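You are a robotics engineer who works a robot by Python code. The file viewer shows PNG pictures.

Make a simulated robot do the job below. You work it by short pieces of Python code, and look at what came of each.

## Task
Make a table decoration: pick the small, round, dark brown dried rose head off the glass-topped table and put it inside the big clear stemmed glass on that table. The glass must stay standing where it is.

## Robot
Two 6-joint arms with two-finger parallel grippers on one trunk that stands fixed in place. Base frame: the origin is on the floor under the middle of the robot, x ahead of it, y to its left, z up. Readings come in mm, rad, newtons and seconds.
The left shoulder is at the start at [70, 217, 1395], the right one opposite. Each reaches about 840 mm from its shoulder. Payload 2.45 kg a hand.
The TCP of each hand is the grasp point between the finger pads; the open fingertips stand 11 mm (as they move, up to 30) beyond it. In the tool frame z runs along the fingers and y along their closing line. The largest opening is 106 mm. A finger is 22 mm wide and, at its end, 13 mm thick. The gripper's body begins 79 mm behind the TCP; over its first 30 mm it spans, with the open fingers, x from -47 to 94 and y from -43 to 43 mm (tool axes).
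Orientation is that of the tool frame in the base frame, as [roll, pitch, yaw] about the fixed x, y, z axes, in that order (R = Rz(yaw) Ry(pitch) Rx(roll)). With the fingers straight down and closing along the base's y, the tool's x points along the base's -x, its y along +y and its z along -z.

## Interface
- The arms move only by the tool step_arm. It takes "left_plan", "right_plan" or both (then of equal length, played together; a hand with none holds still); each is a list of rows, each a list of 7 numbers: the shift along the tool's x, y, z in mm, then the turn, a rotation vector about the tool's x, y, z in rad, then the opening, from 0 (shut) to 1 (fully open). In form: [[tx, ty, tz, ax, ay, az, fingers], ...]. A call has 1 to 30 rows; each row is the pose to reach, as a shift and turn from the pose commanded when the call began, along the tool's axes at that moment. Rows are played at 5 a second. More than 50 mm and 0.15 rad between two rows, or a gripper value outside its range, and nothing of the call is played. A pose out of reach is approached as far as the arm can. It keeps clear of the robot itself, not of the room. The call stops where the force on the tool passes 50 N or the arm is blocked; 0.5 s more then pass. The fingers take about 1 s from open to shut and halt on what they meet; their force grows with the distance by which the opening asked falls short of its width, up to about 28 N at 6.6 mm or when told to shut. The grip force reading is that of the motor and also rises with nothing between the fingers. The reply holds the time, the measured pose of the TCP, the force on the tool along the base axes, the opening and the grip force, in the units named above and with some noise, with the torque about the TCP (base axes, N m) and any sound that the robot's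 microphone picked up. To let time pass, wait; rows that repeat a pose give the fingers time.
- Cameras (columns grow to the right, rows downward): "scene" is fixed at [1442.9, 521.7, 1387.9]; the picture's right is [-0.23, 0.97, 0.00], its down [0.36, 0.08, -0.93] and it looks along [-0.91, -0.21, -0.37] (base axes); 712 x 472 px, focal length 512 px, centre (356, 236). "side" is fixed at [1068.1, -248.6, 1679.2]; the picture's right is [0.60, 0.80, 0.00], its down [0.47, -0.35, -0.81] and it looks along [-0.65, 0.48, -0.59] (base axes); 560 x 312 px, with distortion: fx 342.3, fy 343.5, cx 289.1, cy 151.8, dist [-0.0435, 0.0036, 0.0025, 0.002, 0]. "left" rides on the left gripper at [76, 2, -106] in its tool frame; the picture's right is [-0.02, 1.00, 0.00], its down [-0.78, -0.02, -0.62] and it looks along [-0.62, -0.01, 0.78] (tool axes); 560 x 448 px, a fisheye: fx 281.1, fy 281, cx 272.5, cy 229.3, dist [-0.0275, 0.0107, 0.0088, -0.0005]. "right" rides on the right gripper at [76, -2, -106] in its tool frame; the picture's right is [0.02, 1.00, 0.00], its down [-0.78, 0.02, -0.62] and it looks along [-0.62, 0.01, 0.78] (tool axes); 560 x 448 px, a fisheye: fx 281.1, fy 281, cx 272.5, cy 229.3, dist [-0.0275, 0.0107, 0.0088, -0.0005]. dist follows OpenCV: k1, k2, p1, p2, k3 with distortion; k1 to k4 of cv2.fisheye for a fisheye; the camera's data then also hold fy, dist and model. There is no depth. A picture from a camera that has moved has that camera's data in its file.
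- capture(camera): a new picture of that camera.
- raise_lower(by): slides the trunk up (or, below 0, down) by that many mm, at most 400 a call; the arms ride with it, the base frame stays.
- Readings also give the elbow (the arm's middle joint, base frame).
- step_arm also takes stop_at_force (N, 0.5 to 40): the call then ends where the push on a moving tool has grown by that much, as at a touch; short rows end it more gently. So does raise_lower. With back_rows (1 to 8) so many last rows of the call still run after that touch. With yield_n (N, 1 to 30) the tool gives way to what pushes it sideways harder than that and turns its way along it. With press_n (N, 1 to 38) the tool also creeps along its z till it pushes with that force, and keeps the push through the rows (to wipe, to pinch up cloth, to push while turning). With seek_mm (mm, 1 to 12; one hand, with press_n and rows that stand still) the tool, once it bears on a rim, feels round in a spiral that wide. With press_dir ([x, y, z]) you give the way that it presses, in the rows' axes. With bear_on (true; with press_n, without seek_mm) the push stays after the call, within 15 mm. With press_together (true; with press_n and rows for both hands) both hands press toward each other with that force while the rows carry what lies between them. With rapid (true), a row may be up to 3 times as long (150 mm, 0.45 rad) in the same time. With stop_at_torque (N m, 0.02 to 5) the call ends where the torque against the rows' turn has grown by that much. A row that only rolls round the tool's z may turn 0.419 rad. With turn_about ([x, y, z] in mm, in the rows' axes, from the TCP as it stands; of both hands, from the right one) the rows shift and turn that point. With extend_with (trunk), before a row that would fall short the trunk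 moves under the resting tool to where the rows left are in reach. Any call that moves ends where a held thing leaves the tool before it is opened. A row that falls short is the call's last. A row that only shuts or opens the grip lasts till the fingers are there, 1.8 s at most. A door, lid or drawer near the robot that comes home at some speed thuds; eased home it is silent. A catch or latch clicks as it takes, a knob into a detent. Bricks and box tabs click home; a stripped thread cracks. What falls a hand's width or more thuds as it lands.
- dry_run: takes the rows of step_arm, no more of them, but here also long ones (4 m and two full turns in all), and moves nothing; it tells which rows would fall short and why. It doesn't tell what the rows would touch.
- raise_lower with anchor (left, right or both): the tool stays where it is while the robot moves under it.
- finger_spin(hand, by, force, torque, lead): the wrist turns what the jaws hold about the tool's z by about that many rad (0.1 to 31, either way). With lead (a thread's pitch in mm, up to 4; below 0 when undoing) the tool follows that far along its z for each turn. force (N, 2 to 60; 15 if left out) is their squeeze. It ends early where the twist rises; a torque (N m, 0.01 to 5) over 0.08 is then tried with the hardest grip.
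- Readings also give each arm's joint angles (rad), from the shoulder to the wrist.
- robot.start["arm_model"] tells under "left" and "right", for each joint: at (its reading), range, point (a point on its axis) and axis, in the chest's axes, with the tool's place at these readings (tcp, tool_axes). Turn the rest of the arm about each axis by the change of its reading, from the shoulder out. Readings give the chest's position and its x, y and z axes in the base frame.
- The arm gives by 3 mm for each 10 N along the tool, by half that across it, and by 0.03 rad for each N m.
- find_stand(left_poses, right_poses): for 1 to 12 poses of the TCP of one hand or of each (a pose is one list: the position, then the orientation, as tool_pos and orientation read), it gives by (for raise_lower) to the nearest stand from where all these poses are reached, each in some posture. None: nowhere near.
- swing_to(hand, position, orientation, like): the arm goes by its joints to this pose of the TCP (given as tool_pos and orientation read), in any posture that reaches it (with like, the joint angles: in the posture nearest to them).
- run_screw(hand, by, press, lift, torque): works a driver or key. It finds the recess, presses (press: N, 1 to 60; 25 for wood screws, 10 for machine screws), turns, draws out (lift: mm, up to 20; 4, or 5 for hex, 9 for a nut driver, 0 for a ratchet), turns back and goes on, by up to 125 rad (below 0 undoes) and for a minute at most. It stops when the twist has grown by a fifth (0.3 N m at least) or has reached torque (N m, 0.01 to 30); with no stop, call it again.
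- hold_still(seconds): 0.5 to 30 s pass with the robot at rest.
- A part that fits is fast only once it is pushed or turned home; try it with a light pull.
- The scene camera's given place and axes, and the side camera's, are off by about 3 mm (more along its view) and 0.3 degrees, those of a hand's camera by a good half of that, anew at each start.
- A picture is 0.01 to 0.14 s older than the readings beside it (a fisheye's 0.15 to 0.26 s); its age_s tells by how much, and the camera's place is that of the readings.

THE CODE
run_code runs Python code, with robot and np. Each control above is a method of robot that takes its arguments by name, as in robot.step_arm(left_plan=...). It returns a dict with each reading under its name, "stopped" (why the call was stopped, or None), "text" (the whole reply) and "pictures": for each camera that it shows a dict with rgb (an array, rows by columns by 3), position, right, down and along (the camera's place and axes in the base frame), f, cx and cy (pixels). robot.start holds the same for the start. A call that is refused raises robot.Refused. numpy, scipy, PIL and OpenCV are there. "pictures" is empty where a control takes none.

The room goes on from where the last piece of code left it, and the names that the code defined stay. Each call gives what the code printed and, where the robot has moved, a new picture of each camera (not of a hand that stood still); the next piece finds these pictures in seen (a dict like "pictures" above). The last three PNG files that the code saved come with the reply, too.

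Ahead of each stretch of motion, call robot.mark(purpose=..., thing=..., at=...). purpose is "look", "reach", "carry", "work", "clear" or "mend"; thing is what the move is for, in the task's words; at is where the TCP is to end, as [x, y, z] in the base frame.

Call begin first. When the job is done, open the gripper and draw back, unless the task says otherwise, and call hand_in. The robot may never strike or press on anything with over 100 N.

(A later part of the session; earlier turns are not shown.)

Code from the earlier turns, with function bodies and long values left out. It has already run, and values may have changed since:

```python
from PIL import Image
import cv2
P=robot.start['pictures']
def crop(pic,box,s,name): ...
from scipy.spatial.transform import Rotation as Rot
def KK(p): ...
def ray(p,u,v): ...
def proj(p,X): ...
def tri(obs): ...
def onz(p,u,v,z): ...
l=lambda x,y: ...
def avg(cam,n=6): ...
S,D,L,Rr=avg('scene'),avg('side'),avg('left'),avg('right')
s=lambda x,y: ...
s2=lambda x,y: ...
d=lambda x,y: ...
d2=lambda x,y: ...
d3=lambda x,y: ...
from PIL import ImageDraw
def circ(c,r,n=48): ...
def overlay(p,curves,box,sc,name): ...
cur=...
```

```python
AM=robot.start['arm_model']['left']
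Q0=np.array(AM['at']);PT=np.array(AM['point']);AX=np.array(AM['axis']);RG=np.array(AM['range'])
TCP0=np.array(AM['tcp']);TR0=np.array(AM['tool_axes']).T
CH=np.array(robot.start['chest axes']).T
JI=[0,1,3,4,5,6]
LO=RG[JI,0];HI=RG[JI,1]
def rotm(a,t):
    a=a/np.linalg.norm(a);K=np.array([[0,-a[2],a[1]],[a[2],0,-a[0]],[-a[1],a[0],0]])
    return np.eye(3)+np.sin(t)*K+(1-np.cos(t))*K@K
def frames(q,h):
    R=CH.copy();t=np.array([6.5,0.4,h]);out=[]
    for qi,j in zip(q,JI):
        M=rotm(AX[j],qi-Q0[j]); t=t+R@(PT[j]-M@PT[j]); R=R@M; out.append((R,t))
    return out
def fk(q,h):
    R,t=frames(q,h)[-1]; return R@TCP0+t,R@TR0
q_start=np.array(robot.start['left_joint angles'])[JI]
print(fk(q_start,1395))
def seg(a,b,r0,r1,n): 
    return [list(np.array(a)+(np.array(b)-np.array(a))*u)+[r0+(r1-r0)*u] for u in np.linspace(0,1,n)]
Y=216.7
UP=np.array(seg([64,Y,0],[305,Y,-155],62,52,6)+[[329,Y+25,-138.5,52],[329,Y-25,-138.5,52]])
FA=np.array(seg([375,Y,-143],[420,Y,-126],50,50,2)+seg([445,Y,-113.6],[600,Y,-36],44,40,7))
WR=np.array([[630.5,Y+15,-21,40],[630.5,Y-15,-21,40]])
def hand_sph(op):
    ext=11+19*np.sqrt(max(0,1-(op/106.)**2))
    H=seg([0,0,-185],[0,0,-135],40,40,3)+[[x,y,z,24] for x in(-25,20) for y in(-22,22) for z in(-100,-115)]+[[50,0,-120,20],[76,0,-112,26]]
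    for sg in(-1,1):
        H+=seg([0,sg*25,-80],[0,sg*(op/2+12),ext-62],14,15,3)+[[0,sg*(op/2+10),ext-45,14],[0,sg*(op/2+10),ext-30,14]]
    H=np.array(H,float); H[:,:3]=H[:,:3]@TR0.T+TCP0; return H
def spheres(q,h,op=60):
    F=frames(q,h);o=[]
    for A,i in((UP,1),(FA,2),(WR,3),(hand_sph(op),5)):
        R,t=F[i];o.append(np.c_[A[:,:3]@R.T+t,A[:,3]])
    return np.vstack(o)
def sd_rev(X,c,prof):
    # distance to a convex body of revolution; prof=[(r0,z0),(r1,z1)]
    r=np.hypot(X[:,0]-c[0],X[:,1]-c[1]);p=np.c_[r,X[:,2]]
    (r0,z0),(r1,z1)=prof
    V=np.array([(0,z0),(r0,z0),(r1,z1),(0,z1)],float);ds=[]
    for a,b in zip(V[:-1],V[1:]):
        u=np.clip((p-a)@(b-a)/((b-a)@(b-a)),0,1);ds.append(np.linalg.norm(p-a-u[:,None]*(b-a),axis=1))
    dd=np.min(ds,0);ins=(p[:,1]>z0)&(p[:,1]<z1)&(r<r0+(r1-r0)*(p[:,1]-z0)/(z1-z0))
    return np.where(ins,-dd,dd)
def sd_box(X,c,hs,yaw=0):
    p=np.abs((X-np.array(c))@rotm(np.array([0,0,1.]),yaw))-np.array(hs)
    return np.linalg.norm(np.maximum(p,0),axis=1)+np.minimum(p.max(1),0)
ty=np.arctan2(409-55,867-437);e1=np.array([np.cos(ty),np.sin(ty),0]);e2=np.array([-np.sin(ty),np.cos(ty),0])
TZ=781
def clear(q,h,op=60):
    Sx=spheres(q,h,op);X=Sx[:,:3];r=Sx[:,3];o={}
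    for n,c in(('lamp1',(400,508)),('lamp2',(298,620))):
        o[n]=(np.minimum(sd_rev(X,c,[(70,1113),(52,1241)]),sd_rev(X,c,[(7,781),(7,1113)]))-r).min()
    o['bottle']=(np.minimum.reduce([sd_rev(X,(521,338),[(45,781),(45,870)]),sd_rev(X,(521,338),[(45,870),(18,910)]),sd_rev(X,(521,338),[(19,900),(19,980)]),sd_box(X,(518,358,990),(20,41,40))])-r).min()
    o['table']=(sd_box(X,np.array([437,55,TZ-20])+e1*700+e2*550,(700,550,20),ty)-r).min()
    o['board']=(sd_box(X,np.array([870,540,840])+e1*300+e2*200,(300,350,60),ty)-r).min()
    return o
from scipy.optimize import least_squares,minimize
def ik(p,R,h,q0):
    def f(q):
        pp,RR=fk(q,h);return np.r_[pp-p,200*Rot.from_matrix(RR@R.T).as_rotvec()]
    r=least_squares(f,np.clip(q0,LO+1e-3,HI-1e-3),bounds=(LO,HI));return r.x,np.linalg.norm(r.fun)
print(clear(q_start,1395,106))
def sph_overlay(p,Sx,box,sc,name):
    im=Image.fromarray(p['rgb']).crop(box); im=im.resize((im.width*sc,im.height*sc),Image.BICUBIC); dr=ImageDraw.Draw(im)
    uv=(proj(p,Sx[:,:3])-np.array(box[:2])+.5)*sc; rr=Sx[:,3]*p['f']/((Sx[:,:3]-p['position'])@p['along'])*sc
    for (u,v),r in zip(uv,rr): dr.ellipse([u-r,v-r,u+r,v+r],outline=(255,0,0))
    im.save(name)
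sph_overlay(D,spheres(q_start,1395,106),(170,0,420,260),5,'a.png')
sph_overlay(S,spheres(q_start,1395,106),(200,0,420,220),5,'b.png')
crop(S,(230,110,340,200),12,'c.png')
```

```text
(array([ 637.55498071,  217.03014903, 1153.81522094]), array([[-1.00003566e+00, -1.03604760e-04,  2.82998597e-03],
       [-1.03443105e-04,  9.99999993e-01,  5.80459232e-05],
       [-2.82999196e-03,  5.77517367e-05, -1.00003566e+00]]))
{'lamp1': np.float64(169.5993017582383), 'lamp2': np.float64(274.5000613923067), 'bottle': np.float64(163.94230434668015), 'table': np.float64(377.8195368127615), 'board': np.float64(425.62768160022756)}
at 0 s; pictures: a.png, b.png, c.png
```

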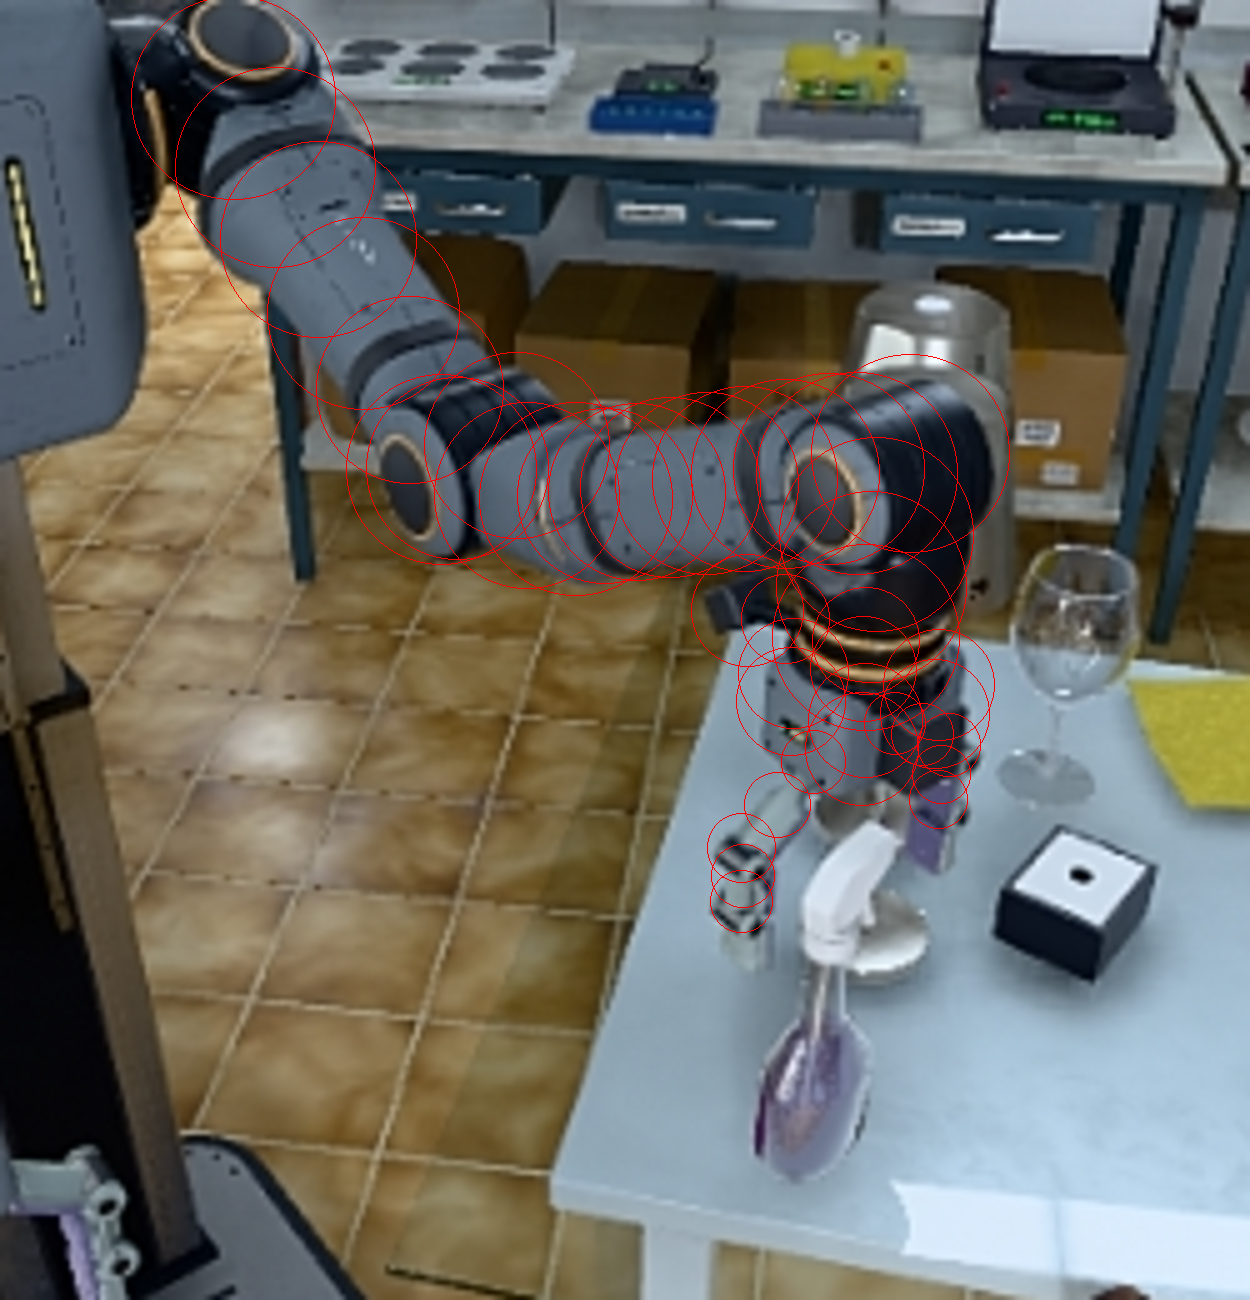

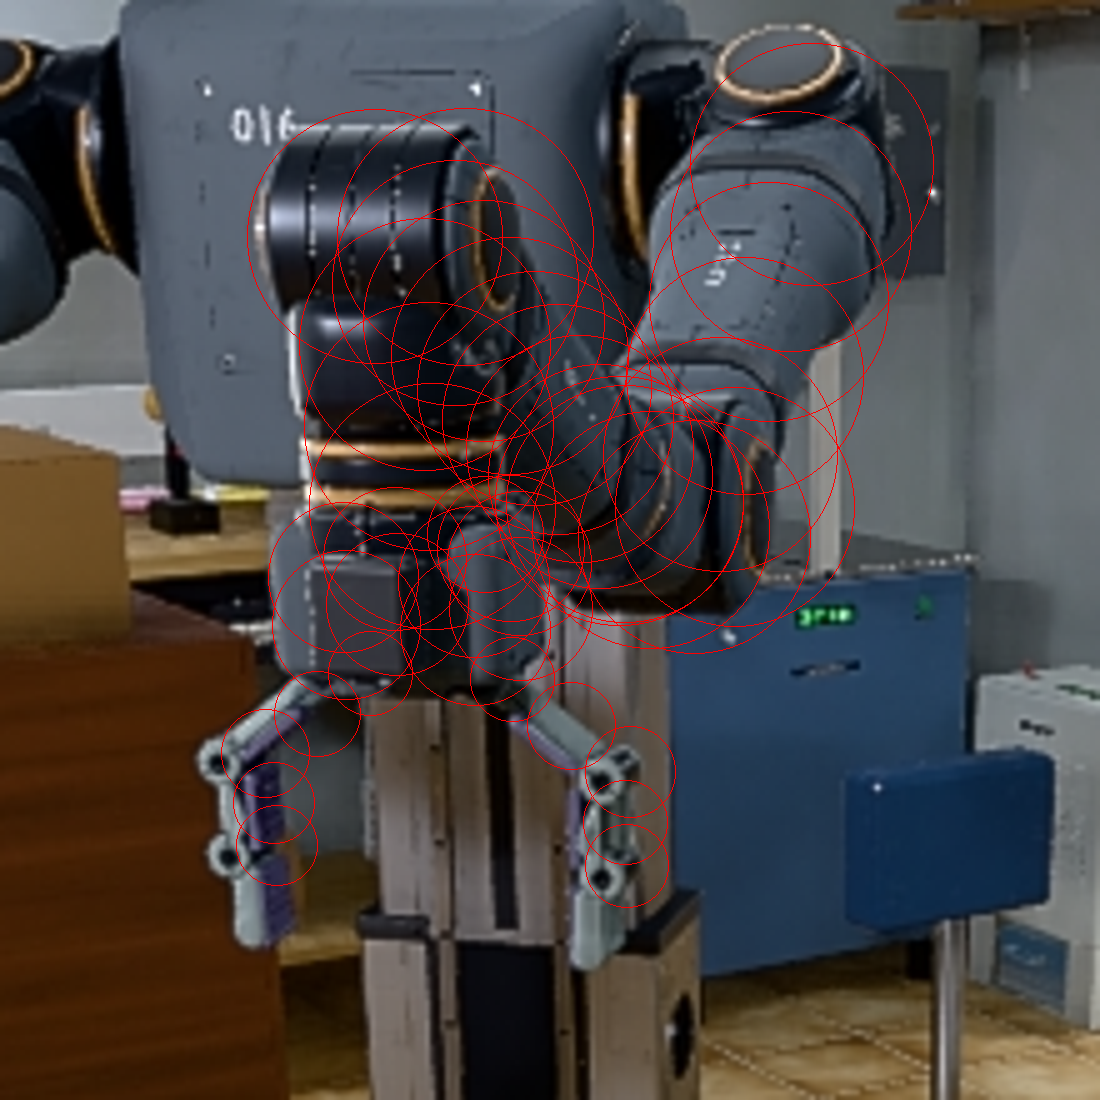

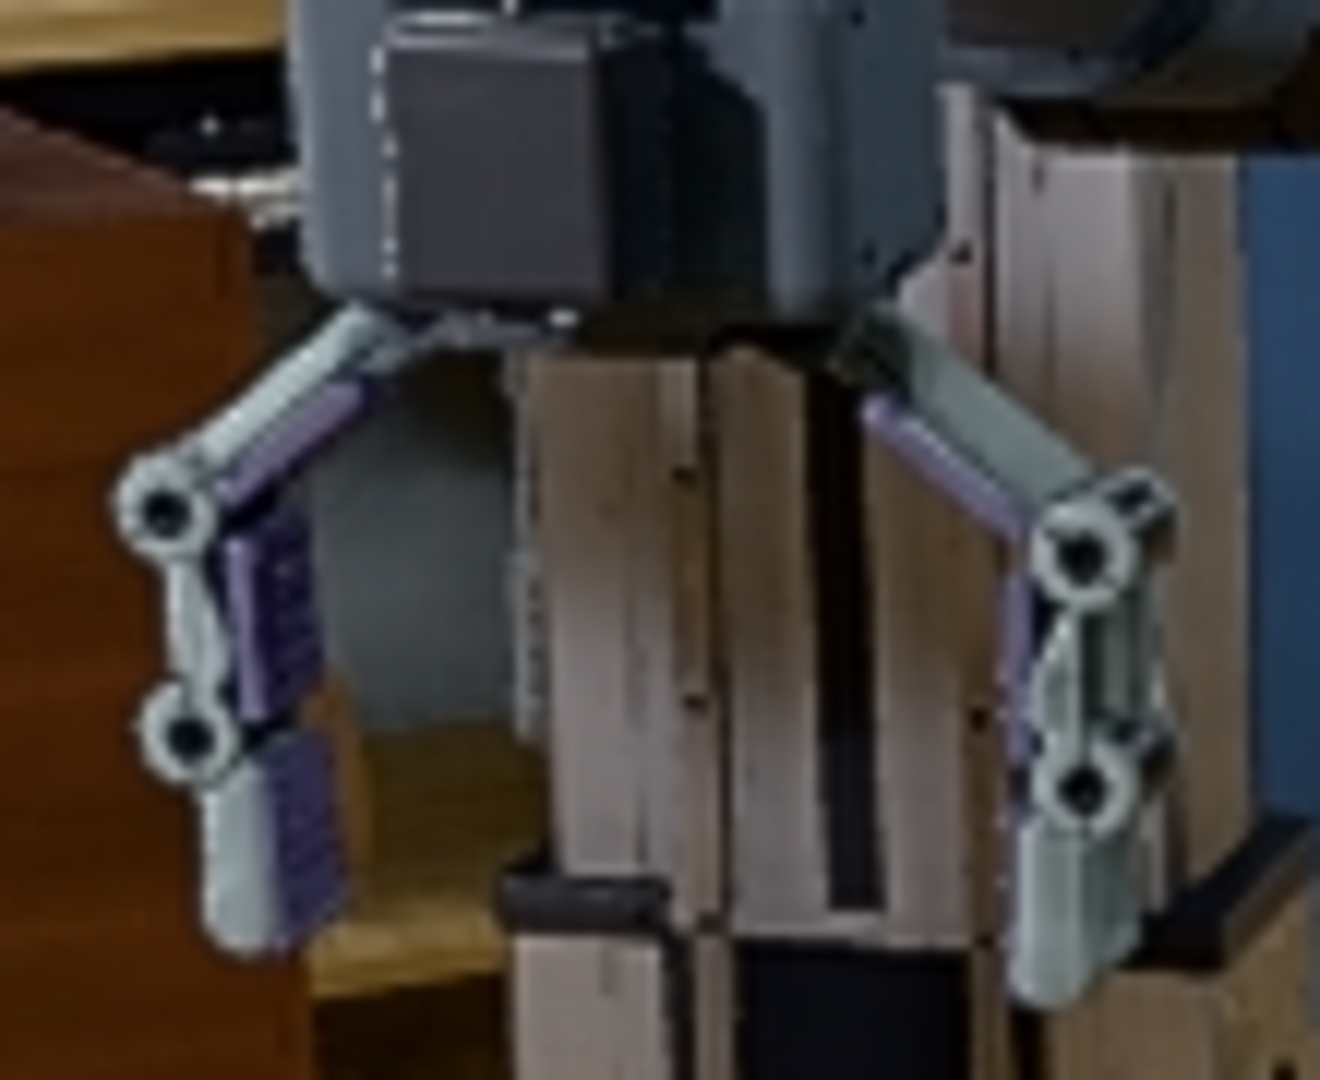

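```python
import time
def toolR(az,tilt,roll=0):
    # z leans by tilt from straight down toward azimuth az; roll=0: camera (+x) on the under/back side, closing line level
    a=np.radians(az);t=np.radians(tilt)
    z=np.array([np.sin(t)*np.cos(a),np.sin(t)*np.sin(a),-np.cos(t)]);y=np.array([-np.sin(a),np.cos(a),0]);x=np.cross(y,z)
    return np.c_[x,y,z]@rotm(np.array([0,0,1.]),np.radians(roll))
def iks(p,R,h):
    out=[]
    for q0 in([0.9,0.3,0.5,0,-1,0],[0.5,1.2,0.6,-0.8,-1,0],[0.5,1.2,0.6,1.5,0.7,0]):
        q,e=ik(p,R,h,np.array(q0))
        if e<0.5 and not any(np.abs(q-o).max()<0.05 for o in out): out.append(q)
    return out
ROSE=np.array([754,382.5,801.])
t0=time.time()
for tilt in(35,45,55):
  for az in(20,35,50,60):
    for h in(1000,1075,1150,1225):
        R=toolR(az,tilt);p=ROSE-R[:,2]*14
        q,e=ik(p,R,h,np.array([0.9,0.1,0.5,0,-1,0]))
        if e<0.5:
            c=clear(q,h,75);print(tilt,az,h,q.round(2),{k:int(v) for k,v in c.items()})
print(time.time()-t0)
GL=np.array([340,786.5,992.])
for tilt in(30,40,50,60,70):
  for az in(0,15,30,45,60):
    for h in(1000,1100,1200,1300,1400):
        R=toolR(az,tilt);p=GL-R[:,2]*14+[0,0,5]
        q,e=ik(p,R,h,np.array([0.5,1.2,0.6,-0.8,-1,0]))
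        if e<0.5:
            c=clear(q,h,50)
            if c['lamp2']>0: print(tilt,az,h,q.round(2),{k:int(v) for k,v in c.items()})
```

```text
35 20 1000 [ 1.02  0.25  1.01  0.03 -1.43  0.18] {'lamp1': 145, 'lamp2': 248, 'bottle': -44, 'table': 22, 'board': 170}
35 20 1075 [ 0.91  0.24  0.95  0.03 -1.28  0.2 ] {'lamp1': 146, 'lamp2': 249, 'bottle': -45, 'table': 22, 'board': 170}
35 20 1150 [ 0.86  0.22  0.8   0.02 -1.08  0.22] {'lamp1': 144, 'lamp2': 221, 'bottle': -43, 'table': 22, 'board': 170}
35 20 1225 [ 0.94  0.2   0.43 -0.01 -0.79  0.23] {'lamp1': 103, 'lamp2': 199, 'bottle': -40, 'table': 22, 'board': 170}
35 35 1000 [ 1.07  0.17  0.92 -0.19 -1.45  0.45] {'lamp1': 164, 'lamp2': 270, 'bottle': -17, 'table': 22, 'board': 183}
35 35 1075 [ 0.97  0.17  0.86 -0.19 -1.3   0.5 ] {'lamp1': 169, 'lamp2': 261, 'bottle': -18, 'table': 22, 'board': 183}
35 35 1150 [ 0.94  0.16  0.69 -0.21 -1.1   0.55] {'lamp1': 144, 'lamp2': 232, 'bottle': -16, 'table': 22, 'board': 183}
35 50 1000 [ 1.18  0.11  0.71 -0.37 -1.45  0.74] {'lamp1': 177, 'lamp2': 288, 'bottle': 6, 'table': 22, 'board': 178}
35 50 1075 [ 1.1   0.11  0.63 -0.38 -1.3   0.81] {'lamp1': 170, 'lamp2': 261, 'bottle': 6, 'table': 22, 'board': 178}
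35 50 1150 [ 1.18  0.1   0.24 -0.45 -1.02  0.94] {'lamp1': 123, 'lamp2': 233, 'bottle': 7, 'table': 22, 'board': 178}
35 60 1000 [ 1.34  0.08  0.4  -0.48 -1.39  0.97] {'lamp1': 177, 'lamp2': 273, 'bottle': 18, 'table': 22, 'board': 169}
45 20 1000 [ 0.85  0.25  1.22  0.01 -1.31  0.23] {'lamp1': 144, 'lamp2': 244, 'bottle': -40, 'table': -13, 'board': 172}
45 20 1075 [ 0.75  0.24  1.15 -0.   -1.15  0.25] {'lamp1': 148, 'lamp2': 248, 'bottle': -38, 'table': 19, 'board': 172}
45 20 1150 [ 0.7   0.22  1.   -0.03 -0.95  0.28] {'lamp1': 153, 'lamp2': 240, 'bottle': -40, 'table': 19, 'board': 172}
45 20 1225 [ 0.73  0.2   0.72 -0.07 -0.7   0.31] {'lamp1': 134, 'lamp2': 211, 'bottle': -39, 'table': 19, 'board': 172}
45 35 1000 [ 0.91  0.16  1.13 -0.27 -1.35  0.48] {'lamp1': 175, 'lamp2': 273, 'bottle': -9, 'table': -4, 'board': 185}
45 35 1075 [ 0.82  0.15  1.06 -0.29 -1.19  0.55] {'lamp1': 179, 'lamp2': 274, 'bottle': -4, 'table': 19, 'board': 185}
45 35 1150 [ 0.77  0.14  0.89 -0.33 -1.    0.63] {'lamp1': 180, 'lamp2': 254, 'bottle': -5, 'table': 19, 'board': 185}
45 35 1225 [ 0.84  0.12  0.55 -0.44 -0.75  0.78] {'lamp1': 135, 'lamp2': 226, 'bottle': -3, 'table': 19, 'board': 185}
45 50 1000 [ 1.02  0.08  0.93 -0.51 -1.39  0.76] {'lamp1': 191, 'lamp2': 297, 'bottle': 14, 'table': 19, 'board': 180}
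45 50 1075 [ 0.94  0.08  0.84 -0.53 -1.24  0.86] {'lamp1': 195, 'lamp2': 290, 'bottle': 24, 'table': 19, 'board': 180}
45 50 1150 [ 0.94  0.07  0.61 -0.59 -1.05  0.99] {'lamp1': 165, 'lamp2': 257, 'bottle': 24, 'table': 19, 'board': 180}
45 60 1000 [ 1.15  0.04  0.69 -0.64 -1.4   0.98] {'lamp1': 198, 'lamp2': 310, 'bottle': 32, 'table': 19, 'board': 171}
45 60 1075 [ 1.1   0.04  0.56 -0.66 -1.25  1.1 ] {'lamp1': 186, 'lamp2': 280, 'bottle': 38, 'table': 19, 'board': 171}
55 20 1000 [ 0.71  0.26  1.36 -0.03 -1.15  0.27] {'lamp1': 147, 'lamp2': 244, 'bottle': -39, 'table': -40, 'board': 174}
55 20 1075 [ 0.62  0.24  1.27 -0.06 -0.97  0.32] {'lamp1': 152, 'lamp2': 250, 'bottle': -34, 'table': 4, 'board': 174}
55 20 1150 [ 0.58  0.22  1.1  -0.12 -0.77  0.36] {'lamp1': 156, 'lamp2': 257, 'bottle': -32, 'table': 4, 'board': 174}
55 20 1225 [ 0.61  0.19  0.82 -0.21 -0.52  0.45] {'lamp1': 158, 'lamp2': 223, 'bottle': -30, 'table': 4, 'board': 174}
55 35 1000 [ 0.78  0.13  1.26 -0.38 -1.21  0.53] {'lamp1': 186, 'lamp2': 279, 'bottle': -10, 'table': -32, 'board': 187}
55 35 1075 [ 0.7   0.13  1.17 -0.42 -1.05  0.62] {'lamp1': 189, 'lamp2': 281, 'bottle': 0, 'table': 4, 'board': 187}
55 35 1150 [ 0.66  0.11  0.99 -0.5  -0.86  0.75] {'lamp1': 194, 'lamp2': 273, 'bottle': 10, 'table': 4, 'board': 187}
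55 35 1225 [ 0.73  0.1   0.65 -0.69 -0.64  0.98] {'lamp1': 158, 'lamp2': 239, 'bottle': 7, 'table': 4, 'board': 187}
55 50 1000 [ 0.9   0.04  1.05 -0.67 -1.28  0.81] {'lamp1': 206, 'lamp2': 307, 'bottle': 18, 'table': -7, 'board': 182}
55 50 1075 [ 0.83  0.04  0.94 -0.71 -1.14  0.94] {'lamp1': 210, 'lamp2': 307, 'bottle': 28, 'table': 4, 'board': 182}
55 50 1150 [ 0.84  0.04  0.7  -0.81 -0.97  1.13] {'lamp1': 191, 'lamp2': 276, 'bottle': 41, 'table': 4, 'board': 182}
55 60 1000 [ 1.03  0.    0.82 -0.82 -1.33  1.03] {'lamp1': 212, 'lamp2': 320, 'bottle': 35, 'table': 4, 'board': 174}
55 60 1075 [ 0.99  0.    0.66 -0.86 -1.2   1.18] {'lamp1': 213, 'lamp2': 303, 'bottle': 48, 'table': 4, 'board': 174}
0.7226543426513672
30 0 1000 [-0.26  1.95  0.3   2.43 -1.61 -1.09] {'lamp1': 145, 'lamp2': 27, 'bottle': 332, 'table': 216, 'board': 247}
30 15 1000 [ 0.54  1.73  0.78  1.57 -1.61 -0.56] {'lamp1': 169, 'lamp2': 33, 'bottle': 370, 'table': 201, 'board': 255}
30 15 1400 [-0.44  1.36  0.76  2.23 -0.74 -0.93] {'lamp1': 169, 'lamp2': 35, 'bottle': 370, 'table': 216, 'board': 255}
40 0 1000 [ 0.59  1.7   0.64  1.74 -1.61 -0.92] {'lamp1': 187, 'lamp2': 52, 'bottle': 373, 'table': 196, 'board': 248}
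70 15 1400 [-0.41  1.08  0.59  0.23  0.8   1.04] {'lamp1': 188, 'lamp2': 54, 'bottle': 372, 'table': 161, 'board': 258}
70 30 1400 [-0.8   1.22  1.02  1.28  0.53  0.38] {'lamp1': 162, 'lamp2': 33, 'bottle': 362, 'table': 161, 'board': 267}
70 45 1400 [-0.88  1.3   1.23 -0.99 -0.59  2.87] {'lamp1': 126, 'lamp2': 5, 'bottle': 338, 'table': 161, 'board': 269}
at 0 s; pictures: none, as the robot has not moved
```

```python
SH=PT[1];WP=PT[5]
def wrap(a): return (a+np.pi)%(2*np.pi)-np.pi
def sub1(a,u,v):
    u=u-a*(a@u);v=v-a*(a@v);return np.arctan2(a@np.cross(u,v),u@v)
def sub2(a1,a2,u,v):
    # rot(a1,t1) rot(a2,t2) u = v
    c=a1@a2;al=(c*(a2@u)-a1@v)/(c*c-1);be=(c*(a1@v)-a2@u)/(c*c-1);n=np.cross(a1,a2)
    g2=(u@u-al*al-be*be-2*al*be*c)/(n@n)
    if g2<0: return []
    o=[]
    for g in(np.sqrt(g2),-np.sqrt(g2)):
        z=al*a1+be*a2+g*n;o.append((sub1(a1,z,v),sub1(a2,u,z)))
    return o
AN=AX/np.maximum(np.linalg.norm(AX,axis=1),1e-9)[:,None]
q4s=np.linspace(0.1,HI[2],400);d4=np.array([np.linalg.norm(rotm(AN[3],x-Q0[3])@(WP-PT[3])+PT[3]-SH) for x in q4s])
im_=d4.argmax();print('max reach',d4.max(),q4s[im_])
WT=TR0.T@(WP-TCP0)
def aik(p,R,h):
    w=CH.T@(p+R@WT-np.array([6.5,.4,h]))-SH;dd=np.linalg.norm(w)
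    if dd>d4.max() or dd<d4[-1]: return []
    q4=np.interp(-dd,-d4[im_:],q4s[im_:]);M4=rotm(AN[3],q4-Q0[3]);u=M4@(WP-PT[3])+PT[3]-SH;u*=dd/np.linalg.norm(u)
    out=[]
    for t1,t2 in sub2(AN[0],AN[1],u,w):
        q1=wrap(t1+Q0[0]-.9)+.9;q2=wrap(t2+Q0[1]-1)+1
        if not(LO[0]<q1<HI[0] and LO[1]<q2<HI[1]): continue
        M=rotm(AN[0],t1)@rotm(AN[1],t2)@M4;W=M.T@CH.T@R@TR0.T
        for t5,t6 in sub2(AN[4],AN[5],AN[6],W@AN[6]):
            W7=(rotm(AN[4],t5)@rotm(AN[5],t6)).T@W;t7=sub1(AN[6],np.array([1.,0,0]),W7[:,0])
            q=np.array([q1,q2,q4,wrap(t5+Q0[4]),wrap(t6+Q0[5]),wrap(t7+Q0[6])])
            if (q>LO-.03).all() and (q<HI+.03).all(): out.append(q)
    return out
res=[]
for tilt in(15,20,25,30,35,40,45,50):
  for az in range(-30,50,10):
    for h in range(950,1470,35):
        R=toolR(az,tilt);p=GL-R[:,2]*14+[0,0,5]
        for q in aik(p,R,h):
            c=clear(q,h,50)
            if c['lamp2']>20 and q[4]<0 and q[2]>0.45: print(tilt,az,h,q.round(2),int(c['lamp2']),int(c['table']))
```

```text
max reach 622.7705310661077 0.19072443609022555
20 -10 1160 [-0.42  1.79  0.48  2.37 -1.44 -1.25] 22 217
20 -10 1195 [-0.44  1.74  0.52  2.37 -1.37 -1.25] 26 217
20 -10 1230 [-0.62  1.74  0.52  2.53 -1.29 -1.3 ] 25 217
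20 -10 1230 [ 0.45  1.4   0.52  1.43 -1.53 -1.2 ] 23 217
20 -10 1265 [ 0.42  1.36  0.49  1.43 -1.47 -1.23] 22 217
20 0 1090 [-0.14  1.83  0.54  2.12 -1.52 -0.98] 21 217
20 0 1125 [ 0.11  1.69  0.64  1.83 -1.52 -0.92] 27 217
20 0 1300 [-0.72  1.68  0.65  2.56 -1.06 -1.14] 28 217
20 0 1300 [-0.13  1.47  0.65  1.91 -1.21 -1.01] 32 217
20 0 1335 [ 0.13  1.32  0.55  1.64 -1.24 -1.06] 26 217
20 10 1090 [ 0.33  1.67  0.72  1.61 -1.59 -0.68] 22 217
20 10 1335 [-0.76  1.65  0.73  2.53 -0.91 -0.94] 26 217
20 10 1335 [-0.37  1.49  0.73  2.07 -1.02 -0.83] 29 217
20 10 1370 [-0.01  1.3   0.62  1.69 -1.1  -0.85] 25 217
20 20 1370 [-0.29  1.4   0.76  1.87 -0.95 -0.59] 22 217
25 -10 1125 [-0.25  1.77  0.47  2.3  -1.49 -1.25] 34 216
25 -10 1160 [-0.06  1.67  0.54  2.08 -1.46 -1.21] 41 216
25 -10 1160 [ 0.58  1.48  0.54  1.44 -1.63 -1.18] 32 216
25 -10 1265 [-0.79  1.71  0.52  2.78 -1.2  -1.42] 36 216
25 -10 1265 [ 0.13  1.43  0.52  1.8  -1.37 -1.26] 41 216
25 0 1055 [-0.03  1.84  0.53  2.1  -1.55 -0.98] 31 216
25 0 1090 [ 0.38  1.65  0.66  1.66 -1.6  -0.91] 35 216
25 0 1090 [ 0.8   1.49  0.66  1.23 -1.73 -0.93] 25 216
25 0 1335 [-0.18  1.4   0.62  2.02 -1.11 -1.12] 43 216
25 0 1370 [ 0.14  1.25  0.46  1.71 -1.16 -1.19] 34 216
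25 10 1020 [ 0.12  1.86  0.62  1.94 -1.55 -0.73] 27 216
25 10 1055 [ 0.6   1.62  0.75  1.43 -1.67 -0.68] 27 216
25 10 1055 [ 0.83  1.52  0.75  1.19 -1.75 -0.7 ] 20 215
25 10 1370 [-0.33  1.39  0.71  2.09 -0.93 -0.92] 39 216
25 10 1405 [-0.01  1.23  0.56  1.77 -1.   -0.97] 32 216
25 20 1020 [ 0.43  1.75  0.79  1.58 -1.6  -0.46] 21 216
25 20 1405 [-0.29  1.31  0.75  1.91 -0.83 -0.68] 29 216
25 20 1440 [-0.01  1.16  0.57  1.67 -0.88 -0.77] 22 216
30 -10 1125 [ 0.19  1.64  0.53  1.93 -1.54 -1.2 ] 50 216
30 -10 1125 [ 0.67  1.5   0.53  1.45 -1.66 -1.19] 40 216
30 -10 1265 [-0.55  1.61  0.53  2.6  -1.21 -1.42] 53 216
30 -10 1265 [-0.28  1.53  0.53  2.31 -1.25 -1.36] 55 216
30 0 1020 [ 0.01  1.87  0.49  2.16 -1.56 -1.  ] 39 216
30 0 1055 [ 0.45  1.68  0.65  1.69 -1.61 -0.92] 45 216
30 0 1055 [ 1.04  1.46  0.65  1.09 -1.8  -0.95] 27 209
30 0 1335 [-0.54  1.5   0.66  2.51 -0.98 -1.27] 50 216
30 0 1370 [-0.04  1.29  0.51  1.98 -1.08 -1.25] 49 216
30 10 985 [ 0.18  1.89  0.61  1.97 -1.55 -0.74] 36 206
30 10 1020 [ 0.64  1.66  0.76  1.49 -1.65 -0.67] 37 206
30 10 1020 [ 1.06  1.48  0.76  1.05 -1.81 -0.72] 22 177
30 10 1370 [-0.86  1.58  0.77  2.85 -0.73 -1.21] 42 216
30 10 1370 [-0.82  1.56  0.77  2.79 -0.74 -1.18] 42 216
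30 10 1405 [-0.21  1.27  0.63  2.05 -0.88 -1.05] 42 216
30 20 950 [ 0.18  1.96  0.65  1.94 -1.54 -0.53] 25 182
30 20 985 [ 0.51  1.77  0.81  1.58 -1.6  -0.45] 28 193
30 20 1405 [-0.55  1.4   0.82  2.29 -0.64 -0.81] 29 216
30 20 1440 [-0.2   1.2   0.67  1.91 -0.75 -0.82] 29 216
35 -10 1090 [ 0.18  1.69  0.48  2.05 -1.56 -1.23] 57 215
35 -10 1090 [ 1.03  1.45  0.48  1.19 -1.76 -1.22] 38 215
35 0 1020 [ 0.41  1.74  0.62  1.83 -1.59 -0.94] 51 215
35 0 1020 [ 1.35  1.4   0.62  0.86 -1.86 -1.  ] 25 179
35 0 1370 [-0.17  1.3   0.53  2.21 -1.03 -1.34] 51 215
35 10 950 [ 0.19  1.93  0.58  2.05 -1.54 -0.76] 41 180
35 10 985 [ 0.6   1.73  0.75  1.62 -1.61 -0.68] 41 186
35 10 985 [ 1.33  1.41  0.75  0.85 -1.87 -0.77] 21 144
35 10 1405 [-0.36  1.29  0.67  2.32 -0.79 -1.17] 41 215
35 20 950 [ 0.53  1.82  0.81  1.64 -1.56 -0.45] 30 168
35 20 1405 [-0.81  1.48  0.88  2.82 -0.5  -1.11] 30 215
35 20 1440 [-0.35  1.22  0.73  2.17 -0.63 -0.94] 30 215
40 0 985 [ 0.34  1.81  0.56  2.   -1.57 -0.96] 52 199
40 0 985 [ 1.66  1.33  0.56  0.63 -1.9  -1.05] 26 157
40 0 1370 [-0.24  1.29  0.52  2.4  -1.   -1.45] 52 214
40 10 950 [ 0.55  1.8   0.73  1.75 -1.56 -0.69] 40 165
40 10 950 [ 1.59  1.34  0.73  0.66 -1.91 -0.82] 25 118
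40 10 1405 [-0.45  1.29  0.69  2.56 -0.73 -1.33] 41 214
40 20 1440 [-0.44  1.23  0.76  2.43 -0.54 -1.12] 30 214
45 -10 1055 [ 0.64  1.6   0.47  1.76 -1.65 -1.22] 65 213
45 -10 1055 [ 0.89  1.54  0.47  1.51 -1.7  -1.22] 63 213
45 0 950 [ 0.24  1.87  0.48  2.19 -1.56 -1.01] 54 175
45 0 950 [ 1.97  1.27  0.48  0.39 -1.9  -1.11] 31 138
45 0 1370 [-0.24  1.27  0.48  2.51 -1.01 -1.55] 54 213
45 10 1405 [-0.49  1.27  0.68  2.75 -0.71 -1.49] 41 213
45 20 1405 [-1.05  1.53  0.93 -2.59 -0.46 -1.81] 28 213
45 20 1440 [-0.49  1.21  0.77  2.69 -0.49 -1.35] 28 213
50 0 950 [ 0.64  1.75  0.61  1.86 -1.58 -0.94] 57 155
50 0 950 [ 1.62  1.39  0.61  0.85 -1.86 -1.  ] 57 119
50 10 1405 [-0.48  1.24  0.66  2.88 -0.72 -1.63] 42 212
50 20 1405 [-0.93  1.43  0.93 -2.59 -0.46 -1.93] 28 212
at 0 s; pictures: none, as the robot has not moved
```

```python
from scipy.spatial.transform import Slerp
def mpose(r): return np.array(r['left_tool_pos'],float),Rot.from_euler('xyz',r['left_orientation']).as_matrix()
def rows_from(p0,R0,poses,ops):
    return [[*map(float,R0.T@(p-p0)),*map(float,Rot.from_matrix(R0.T@R).as_rotvec()),float(o)] for (p,R),o in zip(poses,ops)]
def ease(n): u=np.arange(1,n+1)/n; return u*u*(3-2*u)
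def line(p0,R0,p1,R1,n):
    sl=Slerp([0,1],Rot.from_matrix([R0,R1]));return [(p0+(p1-p0)*u,sl(u).as_matrix()) for u in ease(n)]
def check(poses,h,q,op):
    for p,R in poses:
        ss=aik(p,R,h)
        if not ss: print(p.round(),'no ik');continue
        q=min(ss,key=lambda x:np.abs(x-q).sum());print(p.round(),q.round(2),{k:int(v) for k,v in clear(q,h,op).items()})
def show(r):
    for k in['stopped','clock','left_tool_pos','left_orientation','left_wrist_force','left_opening','left_grasp_force','left_joint angles','left_elbow','chest position','right_tool_pos']: print(k,r.get(k))
for h in(1395,1300,1200,1135): print(h,{k:int(v) for k,v in clear(q_start,h,106).items()})
Rg=toolR(52,47);pg=ROSE-Rg[:,2]*17+[0,0,2];ppre=pg-Rg[:,2]*65
p0=np.array([642,217,1150-260.]);R0=toolR(0,0)
check(line(p0,R0,ppre,Rg,12),1135,q_start,85)
check(line(ppre,Rg,pg,Rg,4),1135,q_start,75)
print(robot.find_stand(left_poses=[[*pg,*Rot.from_matrix(Rg).as_euler('xyz')]]))
Rl=toolR(0,28);pl=GL-Rl[:,2]*17
print(robot.find_stand(left_poses=[[*pl,*Rot.from_matrix(Rl).as_euler('xyz')]]))
```

```text
1395 {'lamp1': 169, 'lamp2': 274, 'bottle': 163, 'table': 377, 'board': 425}
1300 {'lamp1': 156, 'lamp2': 261, 'bottle': 102, 'table': 282, 'board': 373}
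1200 {'lamp1': 158, 'lamp2': 262, 'bottle': 78, 'table': 182, 'board': 339}
1135 {'lamp1': 183, 'lamp2': 279, 'bottle': 58, 'table': 117, 'board': 330}
[643. 219. 889.] [ 0.99  0.    1.02 -0.01 -1.99  0.01] {'lamp1': 182, 'lamp2': 278, 'bottle': 57, 'table': 102, 'board': 331}
[648. 226. 888.] [ 0.97  0.    1.05 -0.03 -1.96  0.05] {'lamp1': 184, 'lamp2': 279, 'bottle': 55, 'table': 101, 'board': 327}
[654. 235. 885.] [ 0.93  0.01  1.1  -0.06 -1.92  0.1 ] {'lamp1': 189, 'lamp2': 281, 'bottle': 53, 'table': 100, 'board': 320}
[661. 248. 882.] [ 0.9   0.01  1.15 -0.11 -1.86  0.17] {'lamp1': 195, 'lamp2': 283, 'bottle': 53, 'table': 98, 'board': 311}
[670. 261. 878.] [ 0.86  0.01  1.19 -0.18 -1.78  0.26] {'lamp1': 202, 'lamp2': 287, 'bottle': 53, 'table': 92, 'board': 301}
[680. 276. 874.] [ 0.82  0.01  1.21 -0.25 -1.69  0.35] {'lamp1': 208, 'lamp2': 291, 'bottle': 54, 'table': 87, 'board': 291}
[689. 291. 871.] [ 0.79  0.    1.22 -0.33 -1.6   0.46] {'lamp1': 214, 'lamp2': 296, 'bottle': 56, 'table': 82, 'board': 281}
[698. 305. 867.] [ 0.78 -0.    1.2  -0.42 -1.51  0.58] {'lamp1': 220, 'lamp2': 299, 'bottle': 58, 'table': 78, 'board': 272}
[705. 317. 864.] [ 0.77 -0.01  1.16 -0.51 -1.44  0.69] {'lamp1': 223, 'lamp2': 301, 'bottle': 60, 'table': 74, 'board': 255}
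[712. 326. 861.] [ 0.77 -0.01  1.12 -0.58 -1.38  0.8 ] {'lamp1': 223, 'lamp2': 302, 'bottle': 62, 'table': 72, 'board': 241}
[716. 333. 860.] [ 0.78 -0.01  1.08 -0.63 -1.34  0.87] {'lamp1': 223, 'lamp2': 302, 'bottle': 63, 'table': 70, 'board': 231}
[717. 335. 859.] [ 0.78 -0.01  1.07 -0.65 -1.33  0.9 ] {'lamp1': 222, 'lamp2': 302, 'bottle': 63, 'table': 69, 'board': 228}
[722. 341. 852.] [ 0.8  -0.    1.02 -0.64 -1.3   0.92] {'lamp1': 217, 'lamp2': 297, 'bottle': 58, 'table': 60, 'board': 220}
[732. 354. 837.] [ 0.84  0.02  0.91 -0.63 -1.23  0.95] {'lamp1': 203, 'lamp2': 286, 'bottle': 47, 'table': 45, 'board': 204}
[742. 367. 822.] [ 0.89  0.04  0.76 -0.63 -1.15  0.99] {'lamp1': 188, 'lamp2': 274, 'bottle': 37, 'table': 30, 'board': 188}
[746. 373. 815.] [ 0.93  0.05  0.68 -0.64 -1.11  1.02] {'lamp1': 180, 'lamp2': 269, 'bottle': 32, 'table': 23, 'board': 181}
{'stopped': None, 'text': 'by: -400.0', 'by': -400.0, 'pictures': {}}
{'stopped': None, 'text': 'by: None', 'by': None, 'pictures': {}}
at 0 s; pictures: scene, side
```

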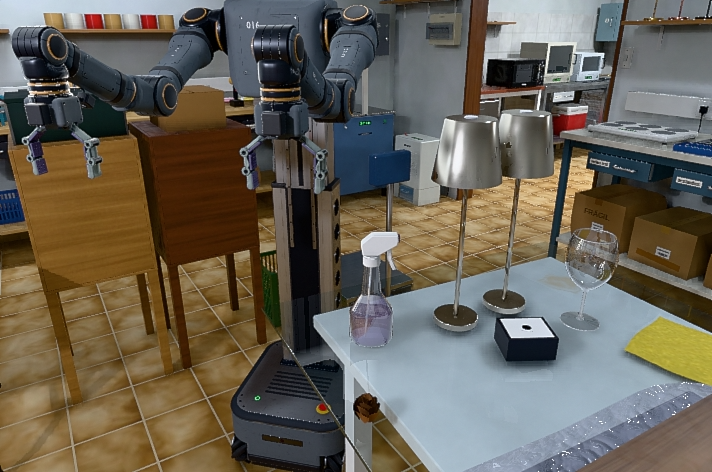

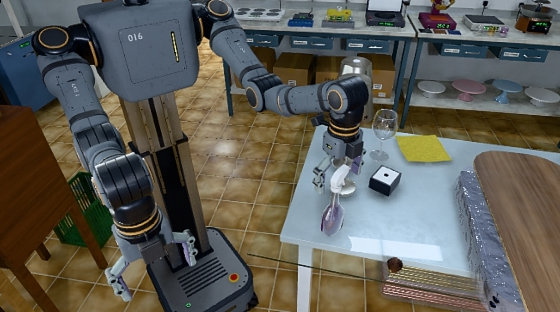

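```python
from scipy.interpolate import CubicSpline
def plan(qa,qb,h,n=16,want=70,op=45,init=None,dh=(0,)):
    u=np.linspace(0,1,n+2)[1:-1]
    X0=qa+(qb-qa)*u[:,None]
    X0[:,0]+=0.7*np.sin(np.pi*u)
    if init is not None: X0=init
    W=np.array([1,1.6,1,.5,.6,.35])
    def f(x):
        Q=np.vstack([qa,x.reshape(n,6),qb]);r=[(np.diff(Q,axis=0)*W).ravel()*30,(np.diff(Q,2,axis=0)*W).ravel()*120]
        for q in Q[1:-1]:
            for e in dh:
                c=clear(q,h+e,op);r.append(np.array([max(0,want-c[k]) for k in('lamp1','lamp2','bottle')]))
            r.append([300*max(0,0.6-q[2]),300*max(0,q[4]+0.6),300*max(0,q[1]-1.3)])
        return np.concatenate(r)
    from scipy.sparse import lil_matrix
    m=len(f(X0.ravel()));sp=lil_matrix((m,n*6));k0=(n+1)*6+n*6;per=3*len(dh)+3
    for i in range(n):
        for j in range(6):
            for a in(i,i+1): sp[a*6+j,i*6+j]=1
            for a in(i-1,i,i+1):
                if 0<=a<n: sp[(n+1)*6+a*6+j,i*6+j]=1
        sp[k0+i*per:k0+(i+1)*per,i*6:(i+1)*6]=1
    r=least_squares(f,X0.ravel(),jac_sparsity=sp,max_nfev=60)
    return np.vstack([qa,r.x.reshape(n,6),qb])
Rl=toolR(8,30);pl=GL-Rl[:,2]*17+[0,0,5]
print(aik(pl,Rl,1395),aik(pl+[0,0,60],Rl,1395),aik(pl-Rl[:,2]*60,Rl,1395))
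qb=min(aik(pl,Rl,1395),key=lambda q:q[1])
t0=time.time();Q=plan(q_start,qb,1395,want=55);print(time.time()-t0)
for q in Q: print(fk(q,1395)[0].round(),q.round(2),{k:int(v) for k,v in clear(q,1395,45).items()})
pc,Rc=mpose(robot.start)
r=robot.dry_run(left_plan=rows_from(pc,Rc,[fk(q,1395) for q in Q[1:]],[1]*30));print(r['text'])
```

```text
[array([-0.27244969,  1.31066055,  0.64769849,  2.13472139, -0.89448729,
       -1.08565971]), array([-0.27244969,  1.31066055,  0.64769849, -1.0070129 ,  0.89478489,
        2.05616122])] [] []
4.111212491989136
[ 638.  217. 1154.] [ 0.98  0.    1.04  0.   -2.02  0.  ] {'lamp1': 169, 'lamp2': 274, 'bottle': 159, 'table': 360, 'board': 430}
[ 659.  266. 1177.] [ 1.03  0.12  1.02  0.13 -1.96 -0.06] {'lamp1': 137, 'lamp2': 242, 'bottle': 177, 'table': 382, 'board': 406}
[ 674.  315. 1204.] [ 1.08  0.24  0.99  0.25 -1.89 -0.13] {'lamp1': 109, 'lamp2': 210, 'bottle': 206, 'table': 407, 'board': 393}
[ 683.  366. 1233.] [ 1.12  0.36  0.96  0.38 -1.83 -0.19] {'lamp1': 85, 'lamp2': 182, 'bottle': 234, 'table': 435, 'board': 390}
[ 685.  416. 1260.] [ 1.15  0.47  0.93  0.5  -1.76 -0.26] {'lamp1': 64, 'lamp2': 157, 'bottle': 262, 'table': 460, 'board': 395}
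[ 680.  465. 1284.] [ 1.17  0.58  0.9   0.63 -1.69 -0.32] {'lamp1': 55, 'lamp2': 136, 'bottle': 280, 'table': 471, 'board': 403}
[ 669.  513. 1301.] [ 1.17  0.69  0.87  0.75 -1.63 -0.38] {'lamp1': 54, 'lamp2': 113, 'bottle': 298, 'table': 478, 'board': 410}
[ 652.  558. 1306.] [ 1.15  0.8   0.84  0.88 -1.56 -0.45] {'lamp1': 58, 'lamp2': 92, 'bottle': 313, 'table': 482, 'board': 409}
[ 631.  602. 1304.] [ 1.1   0.9   0.8   1.   -1.49 -0.51] {'lamp1': 66, 'lamp2': 74, 'bottle': 327, 'table': 484, 'board': 403}
[ 606.  643. 1296.] [ 1.04  0.99  0.76  1.13 -1.43 -0.57] {'lamp1': 76, 'lamp2': 62, 'bottle': 338, 'table': 485, 'board': 394}
[ 579.  681. 1284.] [ 0.96  1.08  0.72  1.26 -1.36 -0.64] {'lamp1': 92, 'lamp2': 56, 'bottle': 350, 'table': 483, 'board': 381}
[ 550.  715. 1267.] [ 0.85  1.15  0.69  1.38 -1.29 -0.7 ] {'lamp1': 112, 'lamp2': 54, 'bottle': 360, 'table': 467, 'board': 366}
[ 520.  745. 1245.] [ 0.73  1.22  0.65  1.51 -1.23 -0.77] {'lamp1': 133, 'lamp2': 57, 'bottle': 370, 'table': 445, 'board': 348}
[ 490.  770. 1217.] [ 0.58  1.27  0.62  1.63 -1.16 -0.83] {'lamp1': 151, 'lamp2': 58, 'bottle': 375, 'table': 418, 'board': 326}
[ 458.  789. 1181.] [ 0.4   1.31  0.6   1.76 -1.09 -0.89] {'lamp1': 165, 'lamp2': 53, 'bottle': 377, 'table': 384, 'board': 300}
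[ 420.  801. 1133.] [ 0.19  1.33  0.59  1.88 -1.03 -0.96] {'lamp1': 176, 'lamp2': 46, 'bottle': 377, 'table': 338, 'board': 272}
[ 373.  803. 1071.] [-0.04  1.33  0.59  2.01 -0.96 -1.02] {'lamp1': 176, 'lamp2': 43, 'bottle': 378, 'table': 277, 'board': 251}
[ 331.  785. 1012.] [-0.27  1.31  0.65  2.13 -0.89 -1.09] {'lamp1': 174, 'lamp2': 45, 'bottle': 375, 'table': 218, 'board': 254}
every row is in reach
at 0 s; pictures: scene, side
```

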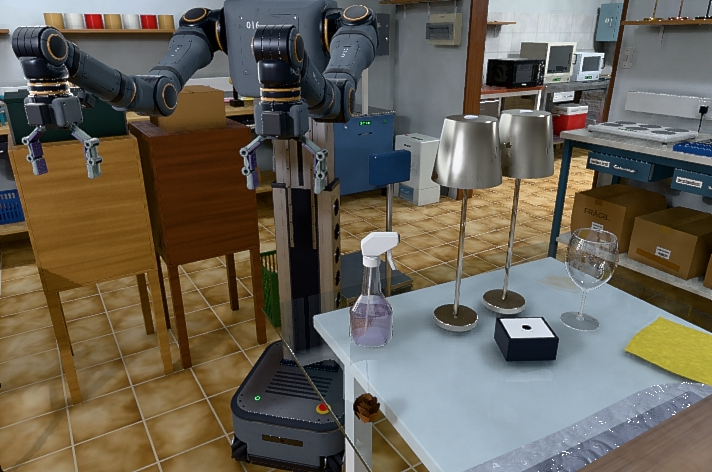

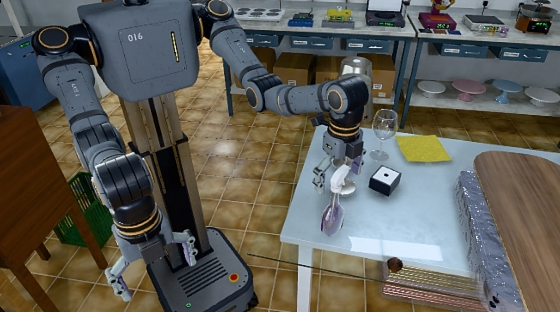

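```python
robot.mark(purpose='reach',thing='dried rose head',at=[float(x) for x in pg.round()])
r=robot.raise_lower(by=-270);show(r)
pc,Rc=mpose(r)
poses=line(pc,Rc,ppre,Rg,14);ops=1+(80/106-1)*ease(14)
rows=rows_from(pc,Rc,poses,ops)
dr=robot.dry_run(left_plan=rows+rows_from(pc,Rc,[(pg,Rg)],[.75]));print(dr['text'])
if r['stopped'] is None and 'every row is in reach' in dr['text']:
    r=robot.step_arm(left_plan=rows);show(r)
    pm,Rm=mpose(r);print(pm-ppre,Rot.from_matrix(Rm@Rg.T).as_rotvec())
```

```text
stopped None
clock 3.8
left_tool_pos [641.0, 217.5, 881.3]
left_orientation [3.141, -0.002, -3.141]
left_wrist_force [-0.7, -0.3, 0.3]
left_opening 105.9
left_grasp_force 0.1
left_joint angles [0.986, 0.0, 0.0, 1.04, 0.0, -2.023, 0.0]
left_elbow [334.3, 214.9, 984.7]
chest position [5.6, 1.0, 1125.3]
right_tool_pos [642.0, -216.4, 883.1]
every row is in reach
stopped None
clock 7.9
left_tool_pos [715.7, 334.6, 859.1]
left_orientation [-3.139, 0.821, -2.232]
left_wrist_force [-0.3, -0.3, 0.3]
left_opening 80.2
left_grasp_force 0.1
left_joint angles [0.777, -0.016, 0.0, 1.121, -0.644, -1.363, 0.876]
left_elbow [298.8, 213.7, 935.8]
chest position [5.8, 1.1, 1125.3]
right_tool_pos [642.6, -216.1, 880.9]
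[-1.37816349 -0.64220431  0.17613447] [-0.00053849 -0.00182141  0.00012468]
at 8 s; pictures: scene, right, left, side
```

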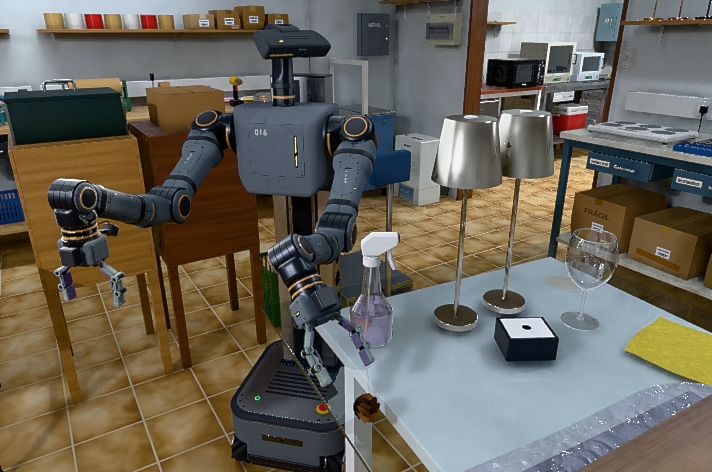

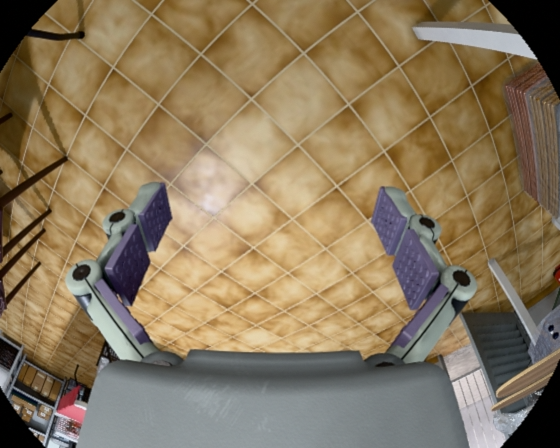

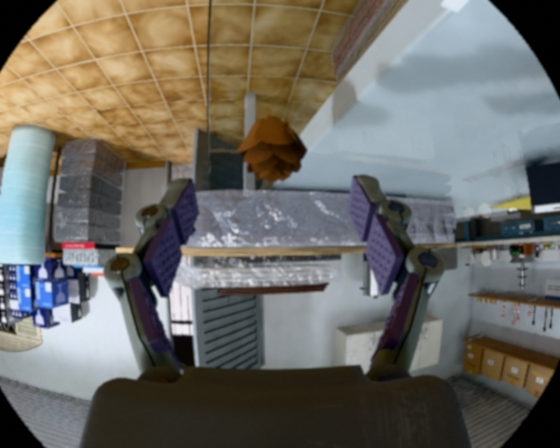

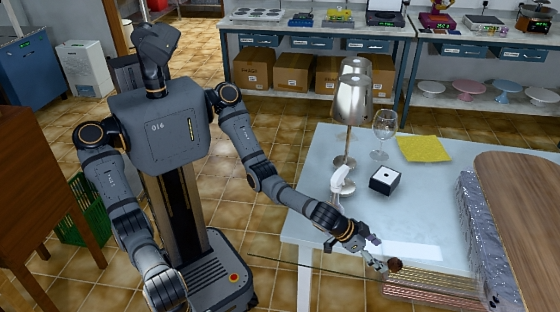

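```python
L1=avg('left');S1=avg('scene');D1=avg('side')
crop(L1,(222,100,322,200),10,'a.png')
im=L1['rgb'].astype(int)
print(tri([(L1,272.5,149),l(470,615)]),tri([(L1,272.5,149),l(470,615),s(201,954),d(540,899)]))
pm,Rm=mpose(r)
def fing(p,R,op,ext):
    o=[]
    for sg in(-1,1):
        o.append(np.array([[11,sg*op/2,ext-28],[11,sg*op/2,ext],[-11,sg*op/2,ext],[-11,sg*op/2,ext-28]])@R.T+p)
    return o
overlay(L1,fing(pm,Rm,80.2,21)+[circ(ROSE,22),ROSE[None]],(130,90,430,320),4,'b.png')
overlay(D1,[circ([400,508,1240],52),circ([400,508,1114],70),circ([298,620,1240],52),circ([298,620,1114],70),circ([400,508,798],50),circ([298,620,798],50)],(310,45,420,205),7,'c.png')
print(L1['position'])
```

```text
(array([754.9, 385.2, 800.8]), [0.9, 0.9]) (array([754.4, 382.5, 801.4]), [0.6, 2.9, 3.3, 0.5])
[634.7 232.8 875.5]
at 8 s; pictures: a.png, b.png, c.png
```

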